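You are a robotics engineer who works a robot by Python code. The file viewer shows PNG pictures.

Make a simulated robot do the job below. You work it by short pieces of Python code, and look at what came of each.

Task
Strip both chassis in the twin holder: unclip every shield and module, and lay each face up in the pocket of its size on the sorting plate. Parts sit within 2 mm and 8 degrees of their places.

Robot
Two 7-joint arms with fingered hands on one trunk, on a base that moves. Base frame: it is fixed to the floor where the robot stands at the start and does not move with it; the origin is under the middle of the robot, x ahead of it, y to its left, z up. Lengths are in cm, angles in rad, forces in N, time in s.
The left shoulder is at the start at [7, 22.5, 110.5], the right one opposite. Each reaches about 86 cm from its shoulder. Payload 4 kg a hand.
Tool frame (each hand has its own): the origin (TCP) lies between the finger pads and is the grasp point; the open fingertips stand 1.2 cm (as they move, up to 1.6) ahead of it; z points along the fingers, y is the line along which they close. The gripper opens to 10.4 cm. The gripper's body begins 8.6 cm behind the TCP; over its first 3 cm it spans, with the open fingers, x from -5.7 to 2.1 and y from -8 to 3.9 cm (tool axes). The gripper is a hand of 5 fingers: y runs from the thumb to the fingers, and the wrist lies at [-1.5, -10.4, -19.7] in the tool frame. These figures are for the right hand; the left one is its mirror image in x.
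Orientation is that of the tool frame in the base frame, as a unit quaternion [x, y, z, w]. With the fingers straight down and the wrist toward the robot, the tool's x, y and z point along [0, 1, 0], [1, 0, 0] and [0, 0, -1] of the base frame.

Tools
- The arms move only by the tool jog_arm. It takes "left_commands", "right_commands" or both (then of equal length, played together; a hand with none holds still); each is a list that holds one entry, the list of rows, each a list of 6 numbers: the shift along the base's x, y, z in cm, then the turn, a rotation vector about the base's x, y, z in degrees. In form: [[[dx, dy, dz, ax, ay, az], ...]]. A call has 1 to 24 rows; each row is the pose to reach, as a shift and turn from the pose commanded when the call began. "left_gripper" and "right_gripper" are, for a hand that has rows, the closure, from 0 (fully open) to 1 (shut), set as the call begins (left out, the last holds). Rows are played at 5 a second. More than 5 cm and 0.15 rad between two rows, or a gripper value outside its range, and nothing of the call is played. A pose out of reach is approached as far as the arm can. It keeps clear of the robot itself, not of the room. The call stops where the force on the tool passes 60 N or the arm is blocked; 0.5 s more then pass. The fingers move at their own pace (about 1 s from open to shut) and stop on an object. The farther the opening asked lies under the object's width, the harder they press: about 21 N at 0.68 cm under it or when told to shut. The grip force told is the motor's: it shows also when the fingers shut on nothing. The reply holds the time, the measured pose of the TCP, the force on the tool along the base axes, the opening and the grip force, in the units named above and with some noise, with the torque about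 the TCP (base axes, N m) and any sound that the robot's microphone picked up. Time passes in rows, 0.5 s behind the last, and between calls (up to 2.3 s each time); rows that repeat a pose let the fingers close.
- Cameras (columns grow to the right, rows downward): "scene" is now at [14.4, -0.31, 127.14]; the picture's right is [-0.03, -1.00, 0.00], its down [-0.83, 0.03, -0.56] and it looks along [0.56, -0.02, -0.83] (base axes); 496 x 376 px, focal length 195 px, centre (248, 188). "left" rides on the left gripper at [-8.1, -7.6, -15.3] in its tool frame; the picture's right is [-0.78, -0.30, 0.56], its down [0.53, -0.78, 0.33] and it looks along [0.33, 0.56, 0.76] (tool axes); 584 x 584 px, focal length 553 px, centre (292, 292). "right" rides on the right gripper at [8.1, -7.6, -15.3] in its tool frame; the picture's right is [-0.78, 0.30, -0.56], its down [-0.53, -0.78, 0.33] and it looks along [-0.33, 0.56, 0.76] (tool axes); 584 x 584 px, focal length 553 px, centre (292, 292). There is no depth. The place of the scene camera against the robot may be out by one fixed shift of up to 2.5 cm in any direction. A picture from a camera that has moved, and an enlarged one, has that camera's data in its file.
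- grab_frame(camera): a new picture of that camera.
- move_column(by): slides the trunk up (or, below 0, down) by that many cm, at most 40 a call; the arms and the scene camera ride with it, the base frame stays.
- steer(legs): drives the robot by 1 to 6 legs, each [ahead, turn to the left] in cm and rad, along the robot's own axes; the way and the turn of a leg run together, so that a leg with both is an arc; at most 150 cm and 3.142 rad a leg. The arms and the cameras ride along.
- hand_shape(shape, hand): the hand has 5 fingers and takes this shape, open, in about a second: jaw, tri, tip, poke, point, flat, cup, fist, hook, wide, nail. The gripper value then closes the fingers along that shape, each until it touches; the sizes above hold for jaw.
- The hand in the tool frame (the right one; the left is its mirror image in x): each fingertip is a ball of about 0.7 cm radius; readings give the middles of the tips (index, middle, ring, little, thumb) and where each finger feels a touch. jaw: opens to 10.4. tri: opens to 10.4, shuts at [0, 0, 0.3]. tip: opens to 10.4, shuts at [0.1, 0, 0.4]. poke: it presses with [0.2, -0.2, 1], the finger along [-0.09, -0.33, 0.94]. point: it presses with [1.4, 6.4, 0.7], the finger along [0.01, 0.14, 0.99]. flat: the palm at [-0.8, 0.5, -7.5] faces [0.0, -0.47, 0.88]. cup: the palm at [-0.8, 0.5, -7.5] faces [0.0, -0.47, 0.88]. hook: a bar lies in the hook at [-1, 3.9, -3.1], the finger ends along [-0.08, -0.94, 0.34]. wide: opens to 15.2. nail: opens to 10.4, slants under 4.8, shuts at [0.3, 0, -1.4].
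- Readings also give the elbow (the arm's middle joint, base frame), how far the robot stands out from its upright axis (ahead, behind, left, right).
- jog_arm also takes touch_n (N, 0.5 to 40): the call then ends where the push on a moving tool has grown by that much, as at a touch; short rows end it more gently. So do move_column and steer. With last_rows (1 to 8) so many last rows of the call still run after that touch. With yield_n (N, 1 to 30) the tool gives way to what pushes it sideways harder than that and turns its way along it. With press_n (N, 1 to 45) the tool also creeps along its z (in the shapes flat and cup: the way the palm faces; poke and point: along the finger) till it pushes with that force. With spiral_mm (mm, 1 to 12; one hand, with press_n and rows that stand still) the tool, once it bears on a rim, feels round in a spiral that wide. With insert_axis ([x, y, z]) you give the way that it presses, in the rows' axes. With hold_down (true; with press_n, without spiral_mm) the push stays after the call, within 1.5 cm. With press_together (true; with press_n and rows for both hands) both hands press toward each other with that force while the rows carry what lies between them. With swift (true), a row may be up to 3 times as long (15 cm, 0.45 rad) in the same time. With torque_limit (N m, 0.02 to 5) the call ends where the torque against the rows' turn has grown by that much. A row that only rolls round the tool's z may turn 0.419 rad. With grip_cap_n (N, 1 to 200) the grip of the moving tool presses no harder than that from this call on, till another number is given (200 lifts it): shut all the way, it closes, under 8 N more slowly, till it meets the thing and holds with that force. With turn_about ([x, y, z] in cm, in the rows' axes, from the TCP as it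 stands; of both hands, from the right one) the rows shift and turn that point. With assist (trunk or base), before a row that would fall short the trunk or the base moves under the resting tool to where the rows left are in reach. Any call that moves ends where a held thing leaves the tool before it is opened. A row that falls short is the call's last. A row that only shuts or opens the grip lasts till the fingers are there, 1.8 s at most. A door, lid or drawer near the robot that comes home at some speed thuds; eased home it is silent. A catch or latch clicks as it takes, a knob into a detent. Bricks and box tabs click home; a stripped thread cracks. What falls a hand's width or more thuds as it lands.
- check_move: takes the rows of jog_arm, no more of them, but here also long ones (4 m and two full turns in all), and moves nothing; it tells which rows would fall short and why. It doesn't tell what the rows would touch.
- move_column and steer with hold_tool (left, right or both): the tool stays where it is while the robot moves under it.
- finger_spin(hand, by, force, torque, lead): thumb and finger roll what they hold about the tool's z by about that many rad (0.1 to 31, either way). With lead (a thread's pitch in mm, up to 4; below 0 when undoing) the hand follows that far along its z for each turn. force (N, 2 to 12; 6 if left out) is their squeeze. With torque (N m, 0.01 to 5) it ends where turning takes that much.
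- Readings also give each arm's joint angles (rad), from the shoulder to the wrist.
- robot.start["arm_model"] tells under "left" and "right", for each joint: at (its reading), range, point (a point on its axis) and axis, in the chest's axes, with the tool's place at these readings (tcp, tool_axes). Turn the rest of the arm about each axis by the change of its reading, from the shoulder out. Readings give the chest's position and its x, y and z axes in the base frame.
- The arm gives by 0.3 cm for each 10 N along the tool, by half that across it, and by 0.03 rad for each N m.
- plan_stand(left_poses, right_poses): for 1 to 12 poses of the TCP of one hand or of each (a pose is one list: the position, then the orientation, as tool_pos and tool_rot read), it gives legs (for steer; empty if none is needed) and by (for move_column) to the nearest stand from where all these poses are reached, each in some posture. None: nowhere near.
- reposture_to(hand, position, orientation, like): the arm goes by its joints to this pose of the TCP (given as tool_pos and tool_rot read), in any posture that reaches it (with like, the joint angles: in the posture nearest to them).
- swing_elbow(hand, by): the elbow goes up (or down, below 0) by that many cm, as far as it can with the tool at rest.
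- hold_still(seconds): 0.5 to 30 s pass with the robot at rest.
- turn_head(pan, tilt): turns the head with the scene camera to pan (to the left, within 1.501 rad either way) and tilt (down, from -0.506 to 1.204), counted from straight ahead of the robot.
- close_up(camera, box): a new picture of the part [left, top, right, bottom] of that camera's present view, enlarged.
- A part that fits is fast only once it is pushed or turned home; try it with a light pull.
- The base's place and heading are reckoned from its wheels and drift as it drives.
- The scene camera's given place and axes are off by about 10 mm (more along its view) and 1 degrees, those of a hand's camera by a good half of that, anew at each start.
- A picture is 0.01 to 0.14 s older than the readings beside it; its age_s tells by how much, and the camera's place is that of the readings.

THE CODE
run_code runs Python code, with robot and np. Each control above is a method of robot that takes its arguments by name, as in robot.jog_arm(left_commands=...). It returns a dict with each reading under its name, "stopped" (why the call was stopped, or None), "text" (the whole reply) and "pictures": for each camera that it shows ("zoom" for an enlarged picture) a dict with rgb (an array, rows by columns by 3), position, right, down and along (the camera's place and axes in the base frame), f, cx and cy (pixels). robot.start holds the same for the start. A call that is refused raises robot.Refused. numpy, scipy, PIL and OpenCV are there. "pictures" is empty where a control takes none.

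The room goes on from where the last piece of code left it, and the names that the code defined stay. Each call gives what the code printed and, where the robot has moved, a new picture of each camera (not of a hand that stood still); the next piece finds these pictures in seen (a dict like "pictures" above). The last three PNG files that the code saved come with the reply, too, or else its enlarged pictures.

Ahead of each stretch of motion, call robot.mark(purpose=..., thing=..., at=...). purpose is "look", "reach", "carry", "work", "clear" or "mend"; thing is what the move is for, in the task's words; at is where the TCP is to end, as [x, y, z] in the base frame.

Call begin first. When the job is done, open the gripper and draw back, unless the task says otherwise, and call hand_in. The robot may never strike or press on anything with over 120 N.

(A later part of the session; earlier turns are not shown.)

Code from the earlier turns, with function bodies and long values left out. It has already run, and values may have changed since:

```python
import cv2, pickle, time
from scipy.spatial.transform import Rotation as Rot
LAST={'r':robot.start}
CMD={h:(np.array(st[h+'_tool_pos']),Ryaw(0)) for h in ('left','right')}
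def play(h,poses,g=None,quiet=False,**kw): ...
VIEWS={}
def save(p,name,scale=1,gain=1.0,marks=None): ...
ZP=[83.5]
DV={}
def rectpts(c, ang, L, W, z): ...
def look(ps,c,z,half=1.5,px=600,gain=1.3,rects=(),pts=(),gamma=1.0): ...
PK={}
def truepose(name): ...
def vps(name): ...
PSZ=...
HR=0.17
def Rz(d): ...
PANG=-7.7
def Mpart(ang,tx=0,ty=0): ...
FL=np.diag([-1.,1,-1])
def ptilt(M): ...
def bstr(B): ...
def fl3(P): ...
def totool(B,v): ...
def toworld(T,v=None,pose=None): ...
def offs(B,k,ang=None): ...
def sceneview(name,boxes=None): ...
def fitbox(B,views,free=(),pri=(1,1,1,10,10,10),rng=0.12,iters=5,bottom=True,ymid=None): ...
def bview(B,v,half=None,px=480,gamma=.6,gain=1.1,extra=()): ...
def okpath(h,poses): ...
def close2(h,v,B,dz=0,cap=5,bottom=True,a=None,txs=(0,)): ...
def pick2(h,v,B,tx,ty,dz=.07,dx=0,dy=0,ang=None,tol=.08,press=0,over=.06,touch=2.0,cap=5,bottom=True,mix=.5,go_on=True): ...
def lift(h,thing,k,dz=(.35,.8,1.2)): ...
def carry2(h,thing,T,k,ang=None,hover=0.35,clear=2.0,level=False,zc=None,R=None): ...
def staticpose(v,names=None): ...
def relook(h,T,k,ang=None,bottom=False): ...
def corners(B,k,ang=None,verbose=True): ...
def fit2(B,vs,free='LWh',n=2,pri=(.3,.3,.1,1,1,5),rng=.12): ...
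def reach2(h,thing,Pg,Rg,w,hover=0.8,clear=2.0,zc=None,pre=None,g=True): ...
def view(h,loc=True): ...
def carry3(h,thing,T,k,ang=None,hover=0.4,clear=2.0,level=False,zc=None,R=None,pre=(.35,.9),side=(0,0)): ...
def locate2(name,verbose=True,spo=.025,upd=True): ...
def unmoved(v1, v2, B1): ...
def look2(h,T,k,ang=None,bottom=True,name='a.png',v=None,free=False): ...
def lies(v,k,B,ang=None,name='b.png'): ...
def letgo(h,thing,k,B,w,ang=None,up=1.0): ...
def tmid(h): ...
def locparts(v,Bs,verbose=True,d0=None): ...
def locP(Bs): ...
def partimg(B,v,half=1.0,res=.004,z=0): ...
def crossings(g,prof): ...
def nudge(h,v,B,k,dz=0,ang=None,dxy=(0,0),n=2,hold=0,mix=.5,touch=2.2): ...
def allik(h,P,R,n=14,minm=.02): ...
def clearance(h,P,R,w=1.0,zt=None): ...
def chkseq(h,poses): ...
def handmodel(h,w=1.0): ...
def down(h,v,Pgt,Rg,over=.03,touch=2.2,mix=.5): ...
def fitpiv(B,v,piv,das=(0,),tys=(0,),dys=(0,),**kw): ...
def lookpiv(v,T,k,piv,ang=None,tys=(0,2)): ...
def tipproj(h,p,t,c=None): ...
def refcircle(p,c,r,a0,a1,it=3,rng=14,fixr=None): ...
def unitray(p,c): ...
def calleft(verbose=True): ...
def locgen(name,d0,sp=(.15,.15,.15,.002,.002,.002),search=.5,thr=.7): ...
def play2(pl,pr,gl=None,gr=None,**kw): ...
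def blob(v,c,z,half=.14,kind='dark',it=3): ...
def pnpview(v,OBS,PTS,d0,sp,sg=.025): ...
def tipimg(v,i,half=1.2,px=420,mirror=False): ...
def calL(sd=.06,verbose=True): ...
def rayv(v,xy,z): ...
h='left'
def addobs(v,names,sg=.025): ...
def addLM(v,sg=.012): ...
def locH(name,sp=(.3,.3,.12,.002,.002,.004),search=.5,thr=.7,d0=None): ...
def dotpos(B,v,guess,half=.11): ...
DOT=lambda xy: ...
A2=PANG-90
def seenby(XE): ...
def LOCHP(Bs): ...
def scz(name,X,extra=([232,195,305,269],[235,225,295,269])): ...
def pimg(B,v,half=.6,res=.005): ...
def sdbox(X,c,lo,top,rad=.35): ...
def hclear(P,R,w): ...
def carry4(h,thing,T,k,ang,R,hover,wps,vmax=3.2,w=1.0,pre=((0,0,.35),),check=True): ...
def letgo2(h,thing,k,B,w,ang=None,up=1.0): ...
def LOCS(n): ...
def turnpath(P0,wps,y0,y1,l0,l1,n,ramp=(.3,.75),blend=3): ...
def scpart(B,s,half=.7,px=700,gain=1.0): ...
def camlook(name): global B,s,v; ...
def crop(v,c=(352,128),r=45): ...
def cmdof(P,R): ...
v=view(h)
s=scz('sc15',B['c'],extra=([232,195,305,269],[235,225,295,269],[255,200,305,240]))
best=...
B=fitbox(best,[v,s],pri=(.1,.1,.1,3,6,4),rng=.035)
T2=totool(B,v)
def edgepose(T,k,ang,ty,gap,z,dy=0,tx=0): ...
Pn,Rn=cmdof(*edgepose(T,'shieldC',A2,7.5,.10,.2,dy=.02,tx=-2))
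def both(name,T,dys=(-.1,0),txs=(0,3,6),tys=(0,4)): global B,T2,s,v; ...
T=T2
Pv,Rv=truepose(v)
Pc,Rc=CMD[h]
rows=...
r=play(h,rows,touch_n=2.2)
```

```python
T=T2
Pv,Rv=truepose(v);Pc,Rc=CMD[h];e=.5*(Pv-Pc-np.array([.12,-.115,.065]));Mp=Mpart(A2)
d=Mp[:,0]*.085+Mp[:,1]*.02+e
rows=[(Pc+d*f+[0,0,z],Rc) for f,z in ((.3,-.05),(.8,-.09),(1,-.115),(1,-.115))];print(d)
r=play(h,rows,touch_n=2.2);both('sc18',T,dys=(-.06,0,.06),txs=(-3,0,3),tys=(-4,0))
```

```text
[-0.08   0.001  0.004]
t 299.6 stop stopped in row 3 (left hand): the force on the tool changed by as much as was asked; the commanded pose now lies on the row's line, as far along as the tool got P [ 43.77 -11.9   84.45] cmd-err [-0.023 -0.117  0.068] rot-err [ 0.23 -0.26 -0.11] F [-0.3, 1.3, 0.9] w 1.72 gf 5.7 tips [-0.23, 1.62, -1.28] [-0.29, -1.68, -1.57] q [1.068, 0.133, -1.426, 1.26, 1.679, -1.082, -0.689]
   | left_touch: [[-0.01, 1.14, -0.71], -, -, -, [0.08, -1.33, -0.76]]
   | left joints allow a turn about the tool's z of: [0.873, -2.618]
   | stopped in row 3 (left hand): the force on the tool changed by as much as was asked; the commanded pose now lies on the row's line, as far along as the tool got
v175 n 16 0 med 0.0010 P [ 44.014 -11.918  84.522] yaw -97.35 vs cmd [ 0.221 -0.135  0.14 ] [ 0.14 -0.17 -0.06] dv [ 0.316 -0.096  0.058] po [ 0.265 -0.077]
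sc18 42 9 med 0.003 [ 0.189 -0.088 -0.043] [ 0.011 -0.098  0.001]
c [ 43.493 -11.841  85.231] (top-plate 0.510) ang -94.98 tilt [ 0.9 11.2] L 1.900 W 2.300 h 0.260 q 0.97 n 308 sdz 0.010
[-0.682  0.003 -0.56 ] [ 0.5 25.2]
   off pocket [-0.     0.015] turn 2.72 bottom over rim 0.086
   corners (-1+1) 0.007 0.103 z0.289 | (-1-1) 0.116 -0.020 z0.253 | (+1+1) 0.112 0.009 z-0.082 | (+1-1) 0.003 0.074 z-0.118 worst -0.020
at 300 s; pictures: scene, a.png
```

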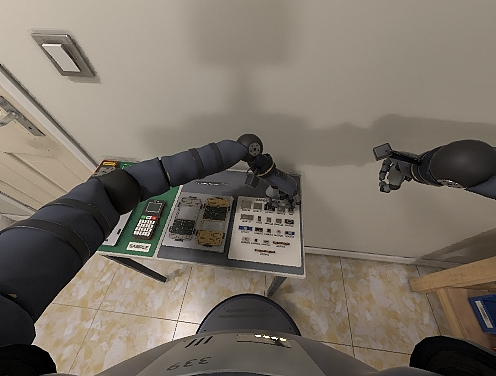

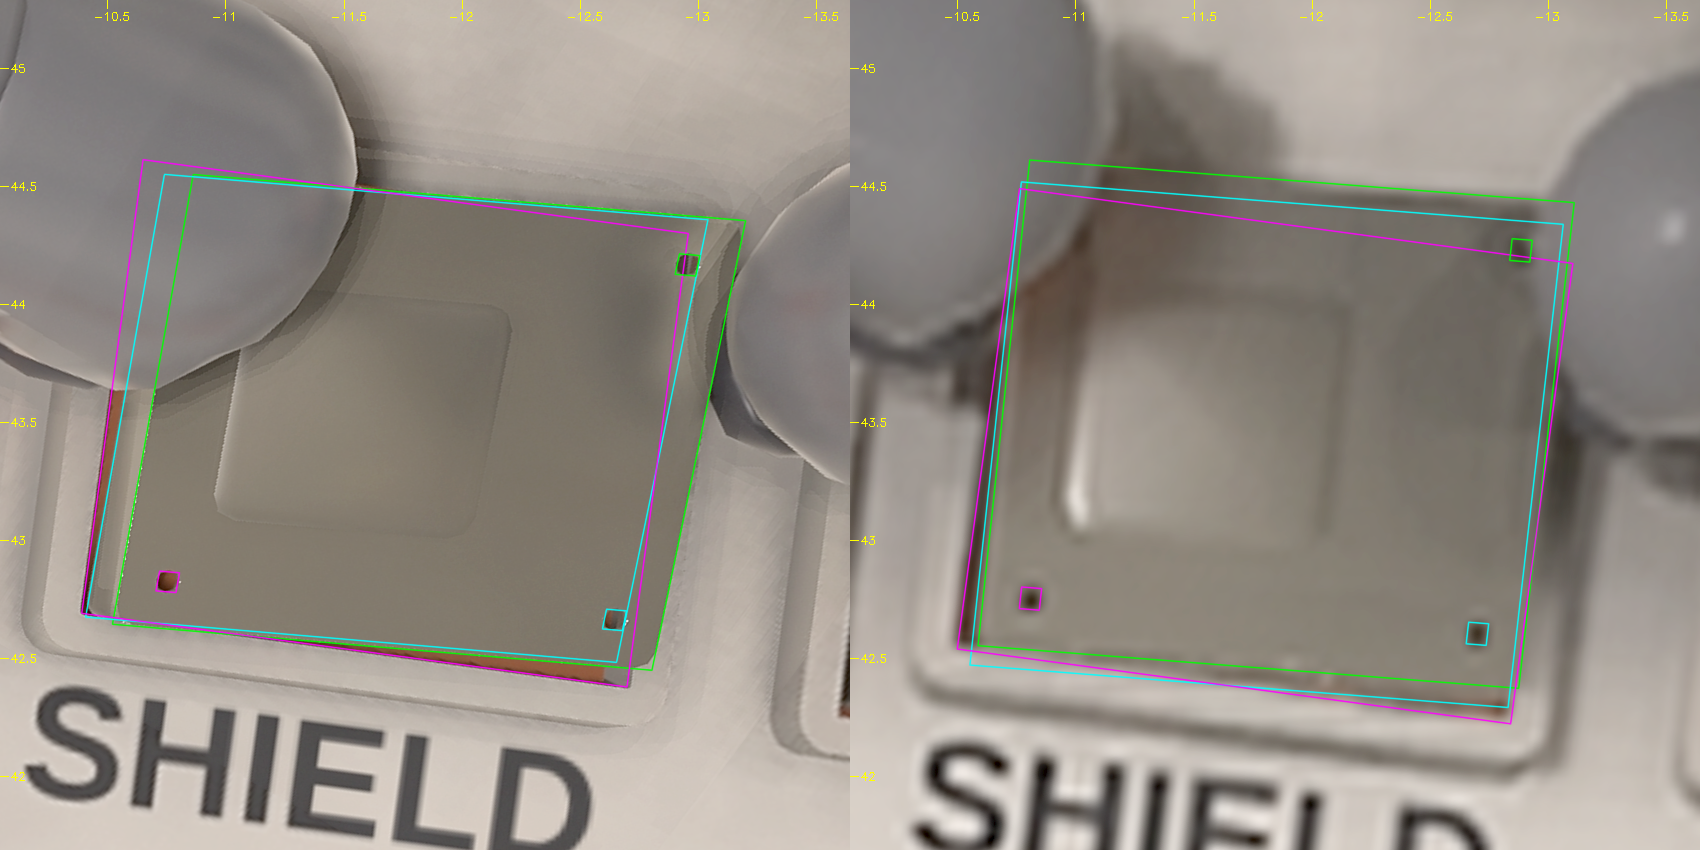

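```python
T=T2;Pv,Rv=truepose(v);CMD[h]=(Pv-np.array([.125,-.115,.07]),CMD[h][1]);Pc,Rc=CMD[h]
piv=B['c']+B['M']@np.array([.95,-1.15,-.26]);rows=[]
for f in (.5,1,1):
    Q=Rz(-2.6*f);rows.append((Pc+(piv+Q@(Pv-piv)-Pv)+f*(Mp[:,0]*-.01+Mp[:,1]*-.03+[0,0,-.05]),Q@Rc))
print(rows[-1][0]-Pc)
r=play(h,rows);both('sc19',T,dys=(-.06,0,.06),txs=(-3,0,3),tys=(-3,0))
```

```text
[-0.046 -0.029 -0.05 ]
t 300.4 stop None P [ 43.71 -11.96  84.49] cmd-err [-0.133 -0.128  0.088] rot-err [ 0.04 -0.26  0.09] F [0.4, 0.3, 0.1] w 1.72 gf 4.7 tips [-0.23, 1.62, -1.28] [-0.29, -1.68, -1.57] q [1.07, 0.117, -1.422, 1.232, 1.696, -1.11, -0.738]
   | left_touch: [[0.12, 1.12, -0.7], -, -, -, [0.15, -1.16, -0.72]]
   | left joints allow a turn about the tool's z of: [0.873, -2.618]
v176 n 17 0 med 0.0012 P [ 43.964 -11.936  84.498] yaw -99.70 vs cmd [ 0.121 -0.104  0.096] [ 0.18 -0.15  0.19] dv [ 0.292 -0.187  0.102] po [ 0.265 -0.077]
sc19 42 8 med 0.003 [ 0.186 -0.077 -0.057] [ 0.002 -0.103  0.003]
c [ 43.453 -11.839  85.217] (top-plate 0.497) ang -97.49 tilt [ 1.  10.4] L 1.900 W 2.300 h 0.260 q 0.98 n 379 sdz 0.009
[-0.679  0.003 -0.572] [ 0.5 24.4]
   off pocket [-0.044  0.014] turn 0.21 bottom over rim 0.071
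   corners (-1+1) 0.097 0.055 z0.262 | (-1-1) 0.106 0.026 z0.224 | (+1+1) 0.014 0.042 z-0.081 | (+1-1) 0.006 0.038 z-0.120 worst 0.026
at 300 s; pictures: scene, a.png
```

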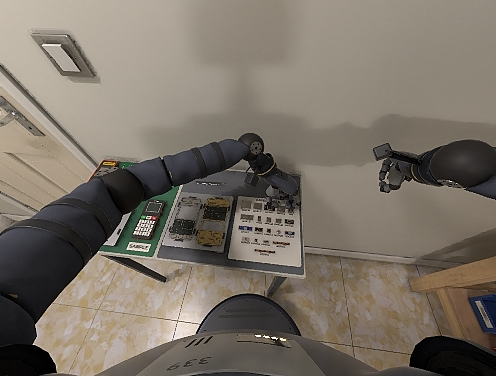

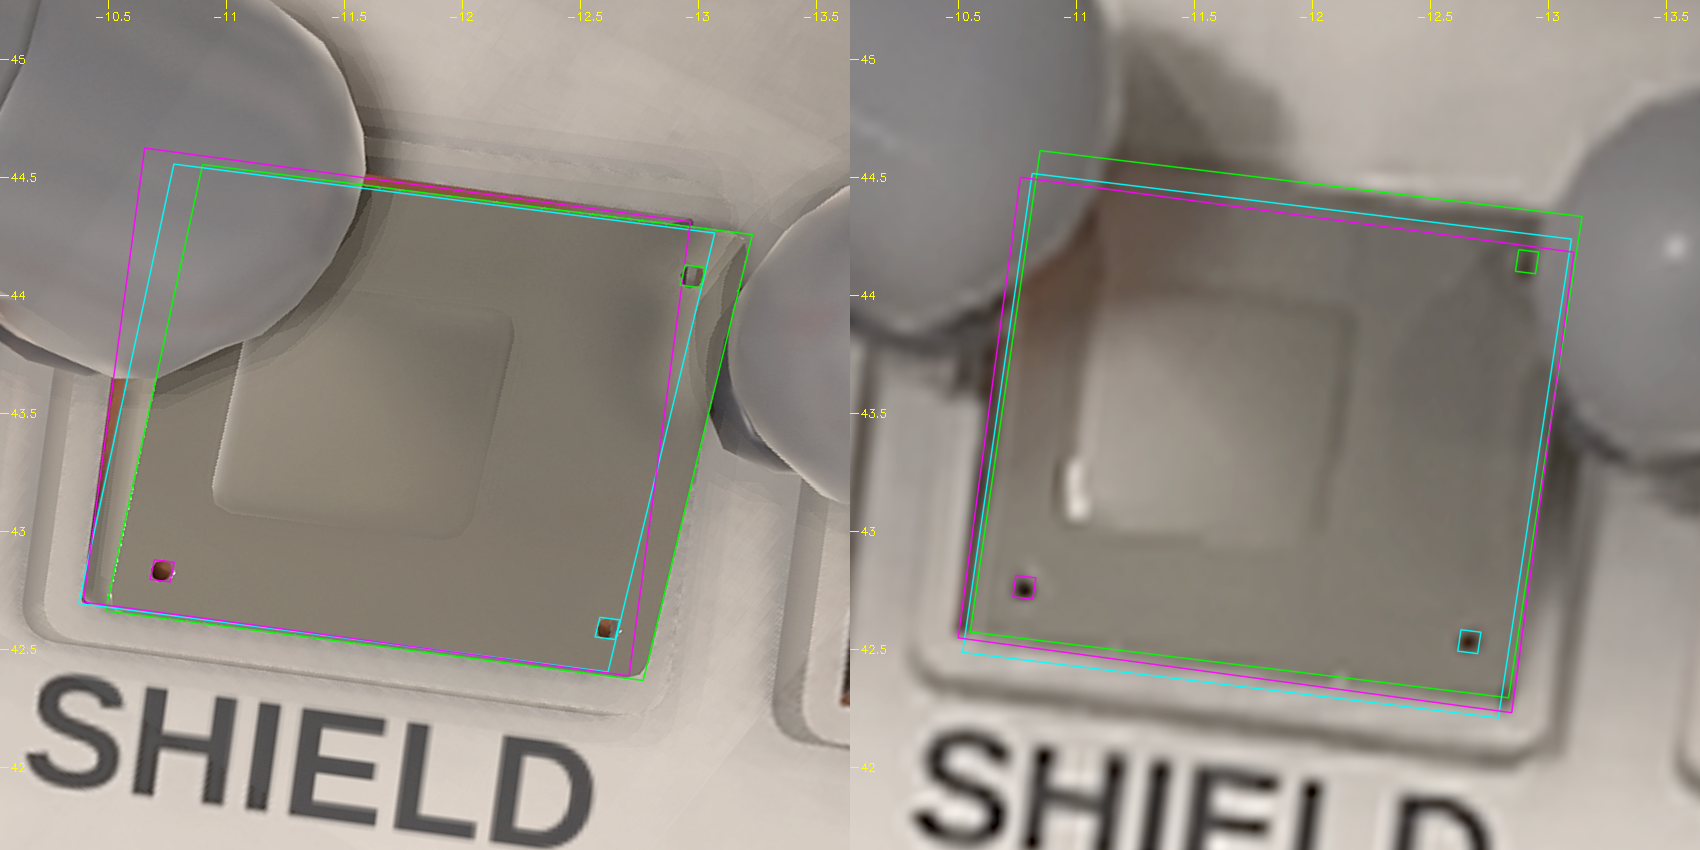

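```python
T=T2;v,f=letgo2(h,'last shield','shieldC',B,2.25,ang=A2)
```

```text
v177 n 17 0 med 0.0012 P [ 43.963 -11.959  84.508] yaw -99.69 vs cmd [ 0.12  -0.127  0.106] [ 0.19 -0.15  0.2 ] dv [ 0.298 -0.202  0.092] po [ 0.265 -0.077]
   1.00 n 180 c [ 43.571 -11.866  84.99 ] (top-plate 0.270) ang -97.67 tilt [-0.1  0.4] L 1.900 W 2
   0.97 n 180 c [ 43.564 -11.821  85.072] (top-plate 0.352) ang -97.78 tilt [-0.7  0.1] L 1.900 W 2
   0.97 n 180 c [ 43.566 -11.827  85.056] (top-plate 0.336) ang -97.76 tilt [-0.3  0. ] L 1.900 W 2
   0.98 n 180 c [ 43.565 -11.822  85.067] (top-plate 0.346) ang -97.85 tilt [-0.4 -0.3] L 1.900 W 2
   0.98 n 142 c [ 43.561 -11.824  85.065] (top-plate 0.345) ang -97.57 tilt [-0.6  0.7] L 1.900 W 2
lies: c [ 43.571 -11.866  84.99 ] (top-plate 0.270) ang -97.67 tilt [-0.1  0.4] L 1.900 W 2.300 h 0.260 q 1.00 n 180 sdz 0.018
   corners (-1+1) 0.010 0.042 z-0.155 | (-1-1) 0.011 0.038 z-0.152 | (+1+1) 0.070 0.042 z-0.168 | (+1-1) 0.069 0.038 z-0.165 worst 0.040
at 302 s; pictures: scene, left, b.png
```

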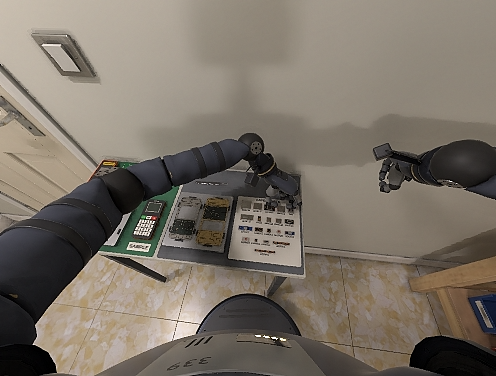

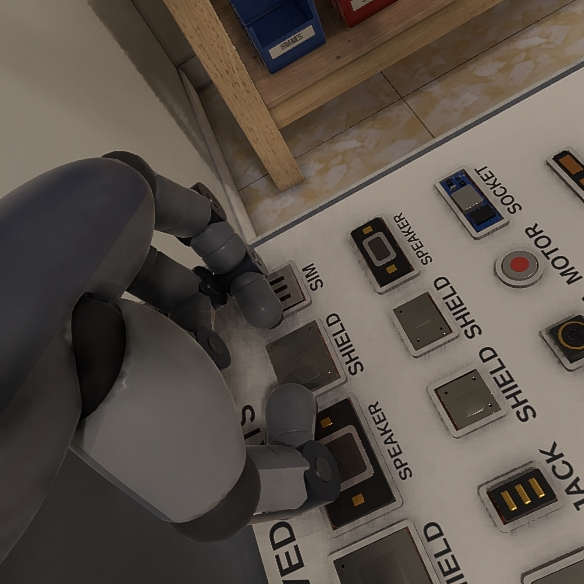

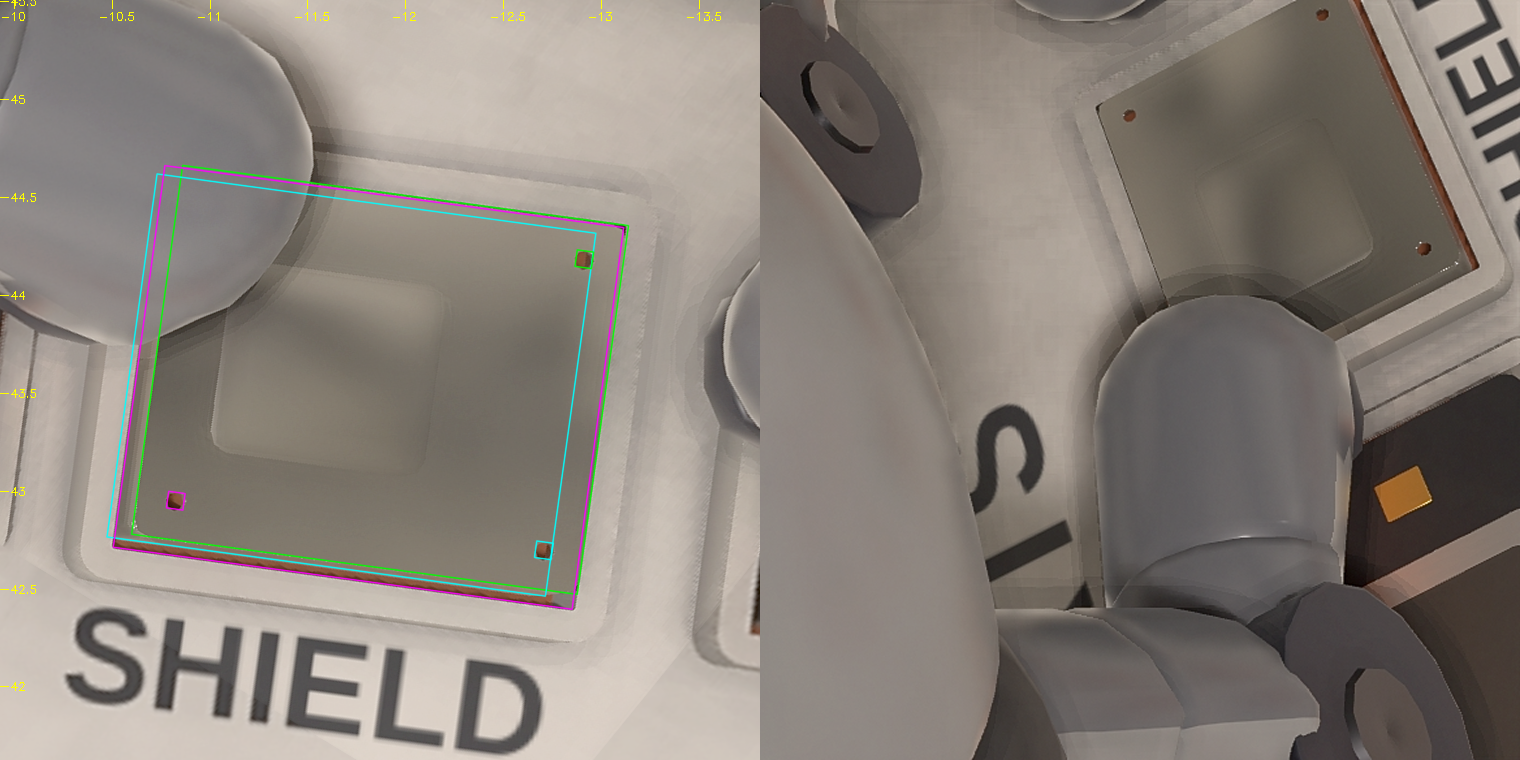

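```python
P0,Rl=CMD['left']
print(np.round(Mpart(-100,0,14)@FL,3))
# straight lift first
up=[(P0+np.array([0,0,dz]),Rl) for dz in (0.3,1.0,2.4,4.6)]
Pend=np.array([38.,20.,100.])
tp=turnpath(up[-1][0],[up[-1][0]+np.array([-0.5,0.5,5.]),Pend],-100,-45,14,0,14)
poses=up+tp
print(okpath('left',poses))
prev=(P0,Rl)
for P,R in poses:
    print(np.round(P,2),round(np.linalg.norm(P-prev[0]),2),round(Rot.from_matrix(R@prev[1].T).magnitude(),3),clearance('left',P,R,2.25))
    prev=(P,R)
print(clearance('left',*poses[-1],10.4),clearance('right',*CMD['right'],10.4))
print(LAST['r']['text'])
```

```text
[[ 0.956 -0.174  0.238]
 [-0.168 -0.985 -0.042]
 [ 0.242  0.    -0.97 ]]
(True, 'every row is in reach')
[ 43.84 -11.83  84.7 ] 0.3 0.0 (np.float64(3.69), 20, np.float64(2.34), 4)
[ 43.84 -11.83  85.4 ] 0.7 0.0 (np.float64(3.69), 20, np.float64(3.04), 4)
[ 43.84 -11.83  86.8 ] 1.4 0.0 (np.float64(3.69), 20, np.float64(4.44), 4)
[ 43.84 -11.83  89.  ] 2.2 0.0 (np.float64(3.69), 20, np.float64(6.64), 4)
[ 43.68 -11.67  90.61] 1.63 0.486 (np.float64(10.62), 6, np.float64(8.91), 2)
[ 43.33 -10.87  93.3 ] 2.82 0.061 (np.float64(10.89), 6, np.float64(9.0), 0)
[42.8  -8.15 94.61] 3.06 0.082 (np.float64(11.56), 6, np.float64(9.0), 0)
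[42.28 -5.12 95.19] 3.13 0.082 (np.float64(12.29), 6, np.float64(9.0), 0)
[41.77 -2.09 95.77] 3.13 0.082 (np.float64(13.05), 6, np.float64(9.0), 0)
[41.25  0.95 96.35] 3.13 0.082 (np.float64(13.84), 6, np.float64(9.0), 0)
[40.73  3.98 96.93] 3.13 0.082 (np.float64(14.67), 6, np.float64(9.0), 0)
[40.22  7.01 97.51] 3.13 0.082 (np.float64(15.53), 6, np.float64(9.0), 0)
[39.7  10.04 98.09] 3.13 0.082 (np.float64(16.44), 6, np.float64(9.0), 0)
[39.18 13.07 98.67] 3.13 0.082 (np.float64(17.38), 6, np.float64(9.0), 0)
[38.66 16.1  99.25] 3.13 0.082 (np.float64(18.32), 9, np.float64(9.0), 0)
[38.3  18.27 99.67] 2.24 0.082 (np.float64(19.02), 9, np.float64(9.0), 0)
[38.07 19.57 99.92] 1.34 0.061 (np.float64(19.49), 9, np.float64(9.0), 0)
[ 38.  20. 100.] 0.45 0.025 (np.float64(19.65), 9, np.float64(9.0), 0)
(np.float64(18.05), 1, np.float64(9.0), 0) (np.float64(3.25), 1, np.float64(9.0), 0)
time_s: 301.5
left_tool_pos: [43.71, -11.97, 84.51]
left_tool_rot: [0.989, -0.086, -0.121, -0.001]
left_wrist_force: [0.4, -0.3, 0.8]
left_mean force: [0.17, -0.56, 0.0]
left_ft_torque: [-0.01, 0.0, -0.01]
left_gripper_width: 2.34
left_gripper_force: 0.1
left_shape: nail
left_fingertips: [[-0.37, 1.87, -1.35], [0.94, -0.23, -5.55], [2.51, -0.49, -6.38], [3.65, -0.61, -6.93], [-0.4, -1.93, -1.49]]
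left_touch: [-, -, -, -, [0.19, -2.16, -0.69]]
left_joint angles: [1.07, 0.117, -1.422, 1.232, 1.696, -1.11, -0.737]
left_elbow: [36.3, 24.19, 106.81]
right_tool_pos: [44.13, -37.09, 96.03]
right_tool_rot: [0.827, 0.562, 0.0, 0.0]
right_wrist_force: [-0.2, -0.4, -0.1]
right_mean force: [0.16, -0.01, -0.14]
right_ft_torque: [0.03, -0.01, -0.02]
right_gripper_width: 0.76
right_gripper_force: 0.2
right_shape: nail
right_fingertips: [[0.36, 1.08, -1.37], [-0.86, -0.44, -4.72], [-2.47, -0.8, -5.59], [-3.63, -0.85, -6.27], [0.29, -1.03, -1.51]]
right_joint angles: [1.859, 1.48, -2.126, 2.29, -2.384, 1.175, -1.737]
right_elbow: [11.81, -55.53, 122.7]
left joints allow a turn about the tool's z of: [0.873, -2.618]
trunk travel left (down, up): [-71.9, 22.1]
robot x, y, heading: [0.2, -0.16, -0.0]
stands out: [57.7, 27.0, 31.4, 62.2]
chest position: [0.11, -0.01, 122.32]
chest axes: [[1.0, 0.0, -0.0001], [0.0, 1.0, 0.0002], [0.0001, -0.0002, 1.0]]
head pan, tilt: [-0.033, 0.974]
at 302 s; pictures: scene
```

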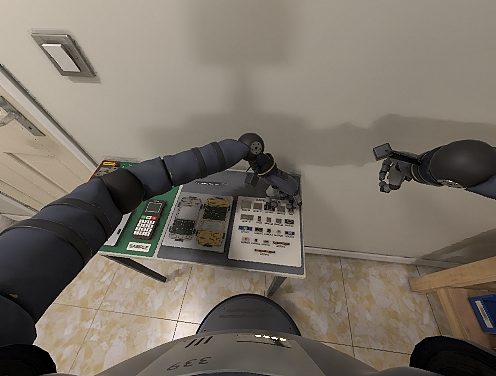

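```python
P0,Rl=CMD['left']
up=[(P0+np.array([0,0,dz]),Rl) for dz in (0.3,1.0,2.4,4.6)]
Pend=np.array([38.,18.,100.]);Rend=Mpart(-45,0,0)@FL
tp=turnpath(up[-1][0],[up[-1][0]+np.array([-0.5,0.5,5.]),Pend],-100,-45,-14,0,13)
# start the turn from the true orientation
dR=Rot.from_matrix(Rl@(Mpart(-100,0,-14)@FL).T).as_rotvec()
tp=[(P,Rot.from_rotvec(dR*(1-(i+1)/len(tp))).as_matrix()@R) for i,(P,R) in enumerate(tp)]
poses=up+tp
ok=okpath('left',poses);print(ok,np.round(dR,3))
prev=(P0,Rl);good=ok[0]
for P,R in poses:
    d=np.linalg.norm(P-prev[0]);a=Rot.from_matrix(R@prev[1].T).magnitude();c=clearance('left',P,R,2.25)
    print(np.round(P,2),round(d,2),round(a,3),c)
    good&=(d<4.8 and a<.14 and c[0]>2.5)
    prev=(P,R)
print(good)
if good:
    robot.mark(purpose='clear',thing='last shield',at=[float(v) for v in Pend])
    r=play('left',poses)
```

```text
(True, 'every row is in reach') [-0.02   0.005  0.002]
[ 43.84 -11.83  84.7 ] 0.3 0.0 (np.float64(3.69), 20, np.float64(2.34), 4)
[ 43.84 -11.83  85.4 ] 0.7 0.0 (np.float64(3.69), 20, np.float64(3.04), 4)
[ 43.84 -11.83  86.8 ] 1.4 0.0 (np.float64(3.69), 20, np.float64(4.44), 4)
[ 43.84 -11.83  89.  ] 2.2 0.0 (np.float64(3.69), 20, np.float64(6.64), 4)
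[ 43.68 -11.67  90.67] 1.69 0.027 (np.float64(4.27), 20, np.float64(8.32), 4)
[ 43.3  -10.77  93.42] 2.92 0.067 (np.float64(5.77), 20, np.float64(9.0), 0)
[42.72 -7.91 94.7 ] 3.18 0.089 (np.float64(8.09), 20, np.float64(9.0), 0)
[42.15 -4.78 95.34] 3.24 0.089 (np.float64(10.04), 9, np.float64(9.0), 0)
[41.58 -1.66 95.98] 3.24 0.089 (np.float64(11.18), 9, np.float64(9.0), 0)
[41.01  1.47 96.62] 3.24 0.089 (np.float64(12.36), 9, np.float64(9.0), 0)
[40.44  4.6  97.26] 3.24 0.089 (np.float64(13.58), 9, np.float64(9.0), 0)
[39.87  7.73 97.9 ] 3.24 0.089 (np.float64(14.83), 9, np.float64(9.0), 0)
[39.3  10.85 98.54] 3.24 0.089 (np.float64(16.11), 9, np.float64(9.0), 0)
[38.73 13.98 99.18] 3.24 0.089 (np.float64(17.41), 9, np.float64(9.0), 0)
[38.33 16.21 99.63] 2.32 0.089 (np.float64(18.45), 9, np.float64(9.0), 0)
[38.08 17.55 99.91] 1.39 0.067 (np.float64(19.13), 9, np.float64(9.0), 0)
[ 38.  18. 100.] 0.46 0.027 (np.float64(19.38), 9, np.float64(9.0), 0)
True
t 305.2 stop None P [ 37.9   18.06 100.09] cmd-err [-0.1   0.06  0.09] rot-err [-0.38 -0.28  0.03] F [-0.7, -0.3, -0.2] w 2.28 gf 0.0 tips [-0.22, 1.94, -1.31] [-0.27, -1.98, -1.54] q [1.145, 1.309, -1.234, 2.47, 1.19, -1.0, 0.428]
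   | left joints allow a turn about the tool's z of: [3.665, 0.0]
at 305 s; pictures: scene, left
```

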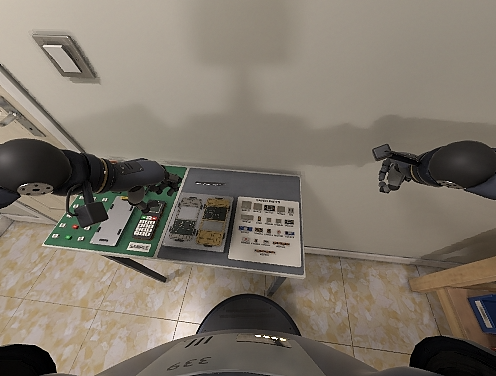

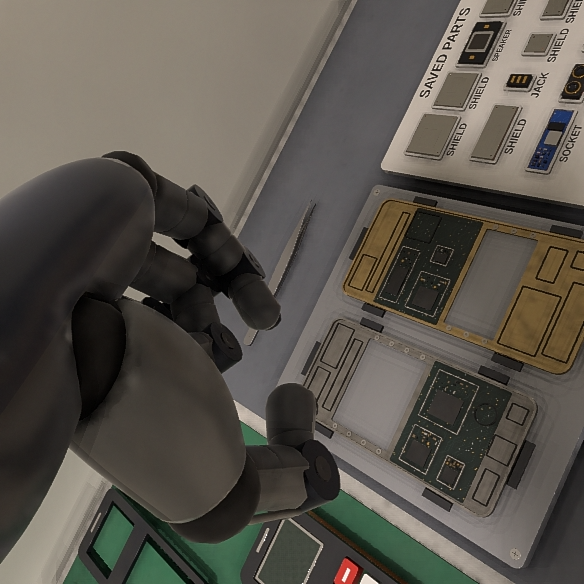

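```python
sceneview('scF',[[232,195,272,232],[265,195,305,232],[228,228,268,269],[262,228,302,269]]); 
print(locgen('scF',DV['sc5'].copy()))
save(look(vps('scF'),(38.5,-7.3),ZP[0]+HR,10,1400),'a.png')
from PIL import Image
z=robot.close_up(camera='left',box=[384,0,584,200]);Image.fromarray(z['pictures']['zoom']['rgb']).resize((1000,1000),Image.LANCZOS).save('b.png')
z=robot.close_up(camera='left',box=[280,180,584,560]);Image.fromarray(z['pictures']['zoom']['rgb']).save('c.png')
```

```text
scF 44 1 med 0.003 [ 0.214 -0.121 -0.046] [ 0.026 -0.079  0.022]
None
at 305 s; pictures: a.png, b.png, c.png
```

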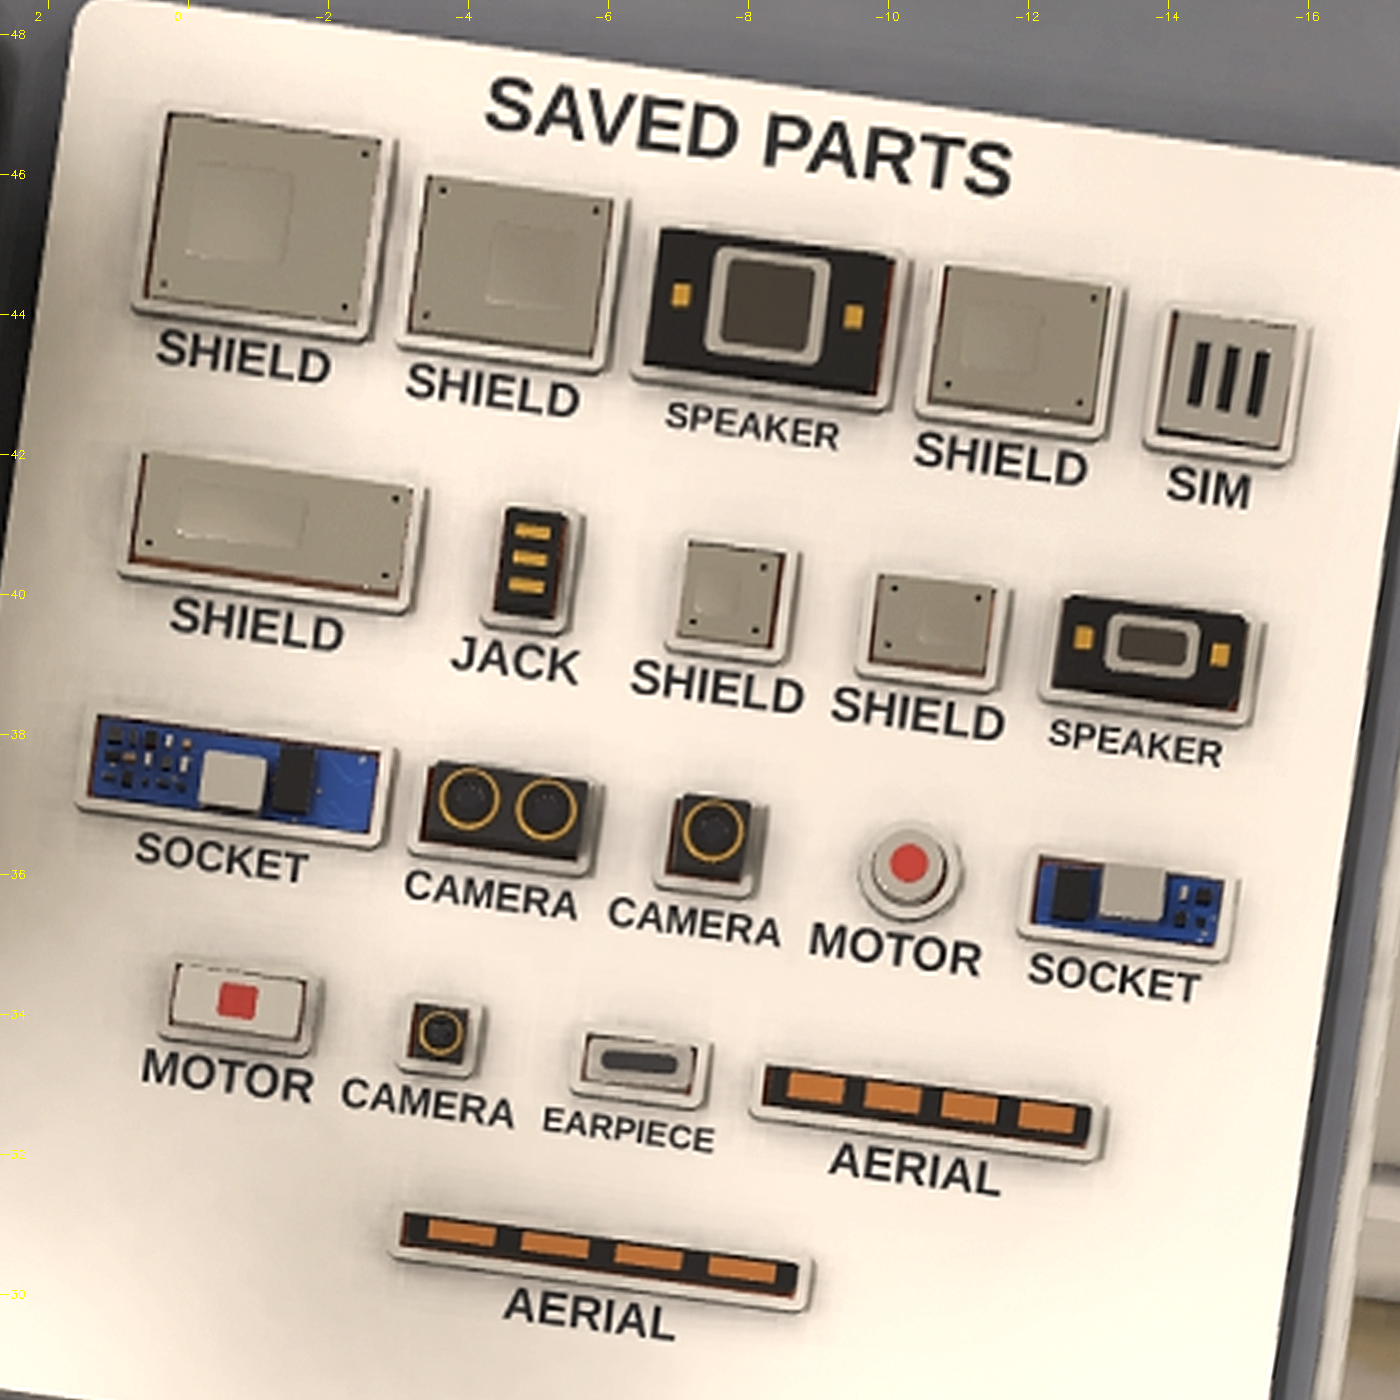

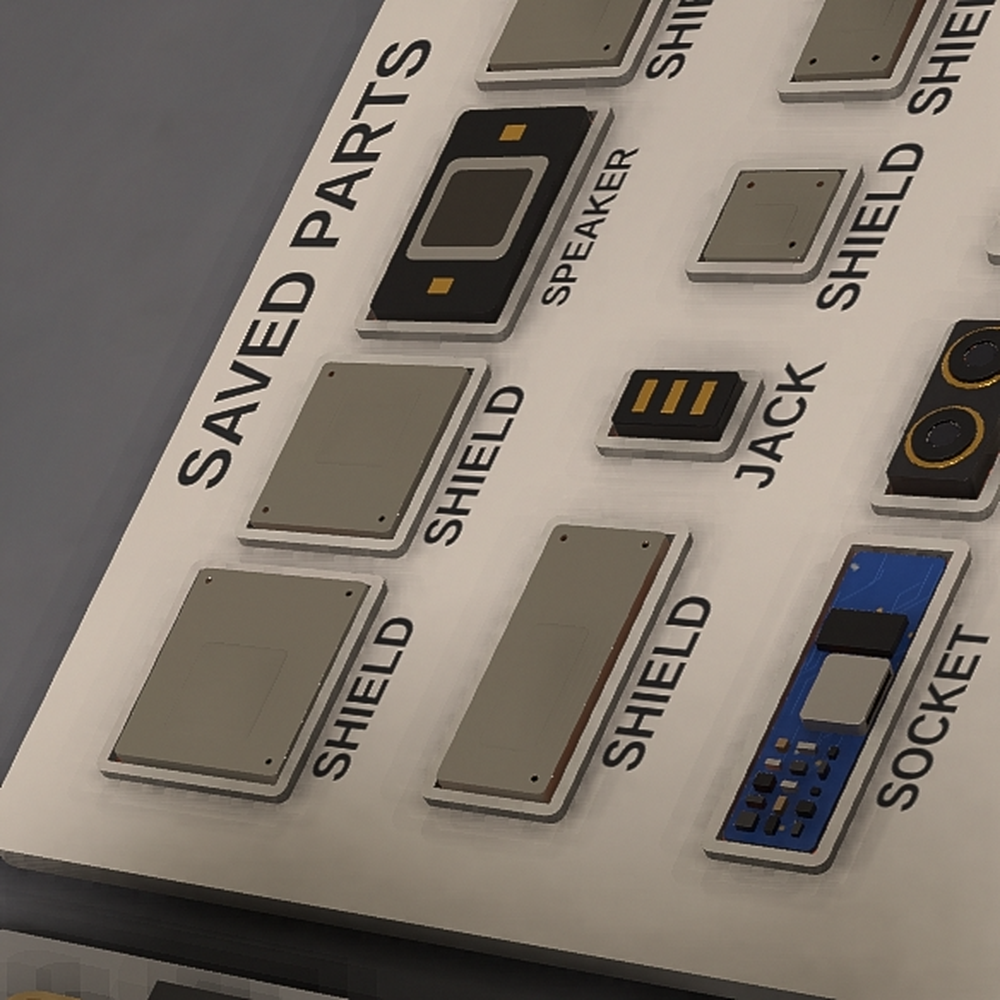

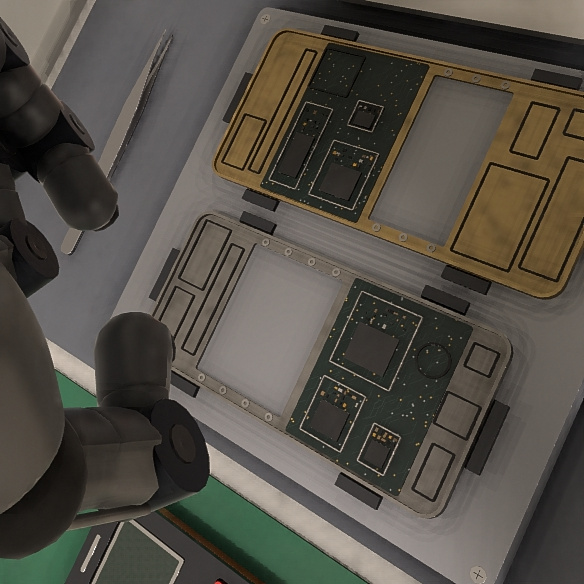

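```python
z=robot.close_up(camera='left',box=[455,85,545,175]);Image.fromarray(z['pictures']['zoom']['rgb']).resize((1200,1200),Image.LANCZOS).save('a.png')
print(z['pictures']['zoom']['position'])
print(PK);print(PSZ)
save(look(vps('scF'),(41.2,-1.3),ZP[0]+HR,3,1200),'b.png')
```

```text
[ 26.54  17.72 115.34]
{'shieldA': (array([45.371, -1.055]), np.float64(-7.656844606064958), 3.08, 2.68, 0.9201388888888888), 'shieldB': (array([44.686, -4.601]), np.float64(-7.7670091379905735), 2.68, 2.2800000000000002, 0.8870967741935484), 'speakerL': (array([44.033, -8.291]), np.float64(-7.704409308061842), 3.38, 1.98, 0.7969924812030075), 'shieldC': (array([ 43.543, -11.864]), np.float64(-7.750401774869598), 2.38, 1.98, 0.8563829787234043), 'sim': (array([ 43.054, -14.827]), np.float64(-7.833223689936186), 1.78, 1.78, 0.8920454545454546), 'shieldD': (array([40.985, -1.168]), np.float64(-7.670663112208442), 3.88, 1.58, 0.9411764705882353), 'jack': (array([40.431, -4.881]), np.float64(-8.31818371656493), 0.88, 1.48, 0.7966101694915254), 'shieldE': (array([39.986, -7.747]), np.float64(-7.589067396979775), 1.3800000000000001, 1.3800000000000001, 0.7867647058823529), 'shieldF': (array([ 39.552, -10.618]), np.float64(-7.381674246732348), 1.6800000000000002, 1.28, 0.9256756756756757), 'speakerS': (array([ 39.13 , -13.739]), np.float64(-7.664526479123328), 2.68, 1.28, 0.9242424242424242), 'socketL': (array([37.439, -0.639]), np.float64(-7.68005209810551), 4.08, 1.1800000000000002, 0.9580152671755725), 'dual': (array([36.865, -4.501]), np.float64(-7.6228134613053635), 2.2800000000000002, 1.08, 1.0), 'camL': (array([36.471, -7.424]), np.float64(-7.467386790268371), 1.08, 1.08, 1.0), 'motR': (array([ 36.079, -10.305]), np.float64(5.09607485407666), 1.08, 1.08, 0.5625), 'socketS': (array([ 35.589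, -13.422]), np.float64(-7.76945727285341), 2.68, 0.98, 0.9560439560439561), 'motor': (array([34.167, -0.705]), np.float64(-7.751676465004983), 1.8800000000000001, 0.88, 0.8840579710144928), 'camS': (array([33.731, -3.579]), np.float64(-7.388809443301254), 0.88, 0.88, 0.6071428571428571), 'ear': (array([33.288, -6.444]), np.float64(-7.744003057595374), 1.58, 0.6799999999999999, 0.9), 'aerialS': (array([ 32.684, -10.557]), np.float64(-7.680654346049118), 4.68, 0.58, 0.9576923076923077), 'aerialL': (array([30.561, -5.883]), np.float64(-7.677626160866053), 5.58, 0.48000000000000004, 0.9966887417218543)}
{'shieldA': (3.0, 2.6), 'shieldB': (2.6, 2.2), 'speakerL': (3.3, 1.9), 'shieldC': (2.3, 1.9), 'sim': (1.7, 1.7), 'shieldD': (3.8, 1.5), 'jack': (0.8, 1.4), 'shieldE': (1.3, 1.3), 'shieldF': (1.6, 1.2), 'speakerS': (2.6, 1.2), 'socketL': (4.0, 1.1), 'dual': (2.2, 1.0), 'camL': (1.0, 1.0), 'motR': (1.0, 1.0), 'socketS': (2.6, 0.9), 'motor': (1.8, 0.8), 'camS': (0.7, 0.7), 'ear': (1.5, 0.6), 'aerialS': (4.6, 0.5), 'aerialL': (5.5, 0.4)}
at 305 s; pictures: a.png, b.png
```

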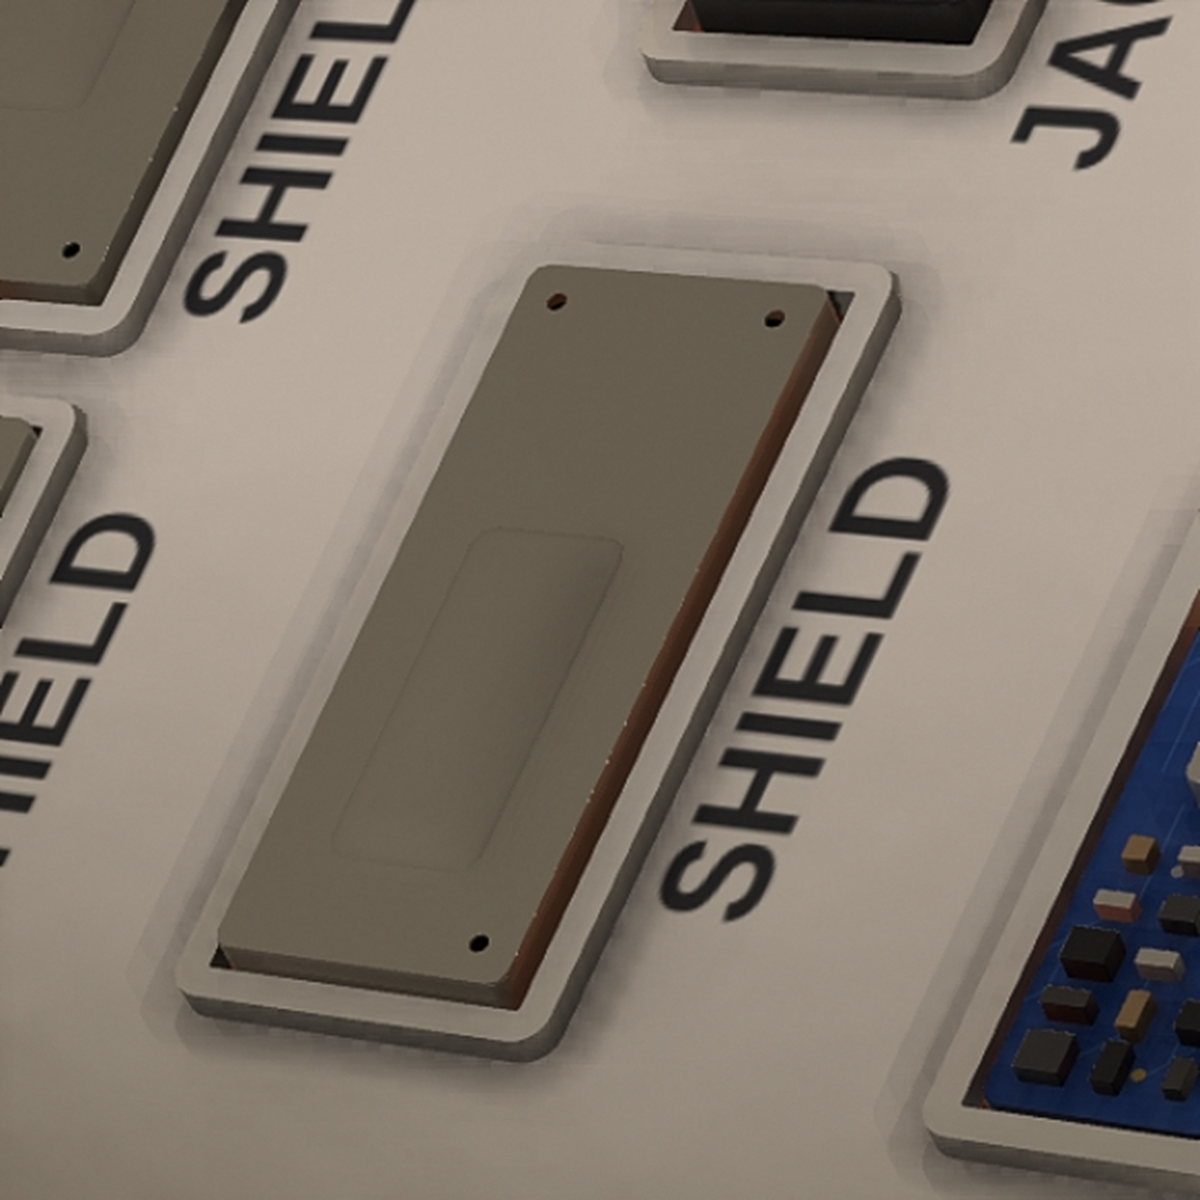

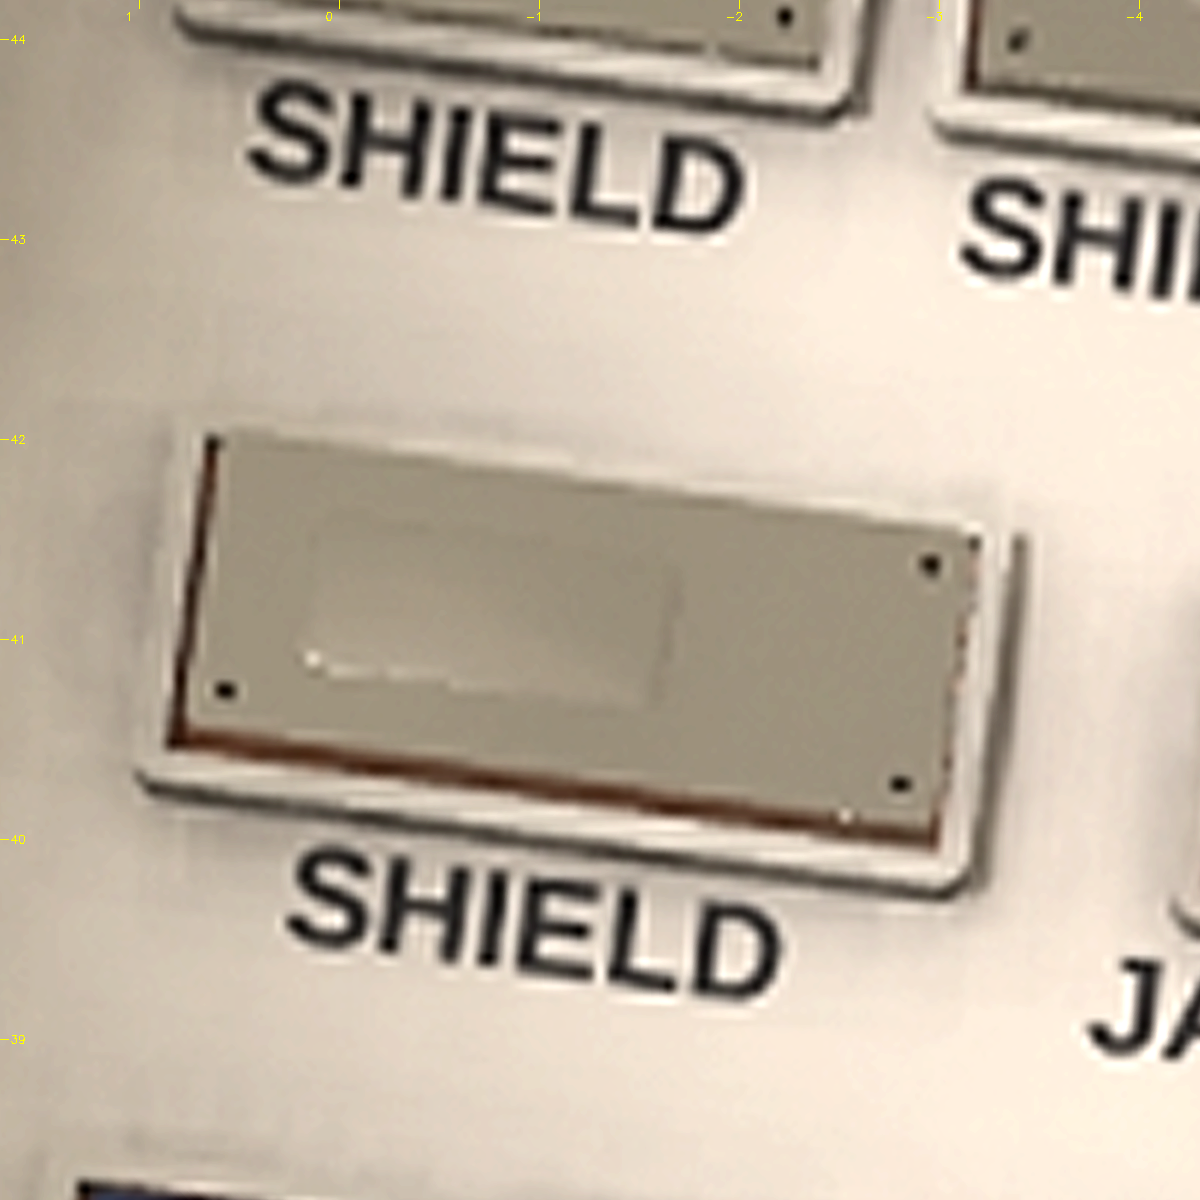

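```python
save(look(vps('scF'),(41.5,-11.3),ZP[0]+HR,5.2,1200),'a.png')
save(look(vps('scF'),(34.0,-10.3),ZP[0]+HR,5.2,1200),'b.png')
save(look(vps('scF'),(34.2,-3.4),ZP[0]+HR,5.4,1200),'c.png')
```

```text
at 305 s; pictures: a.png, b.png, c.png
```

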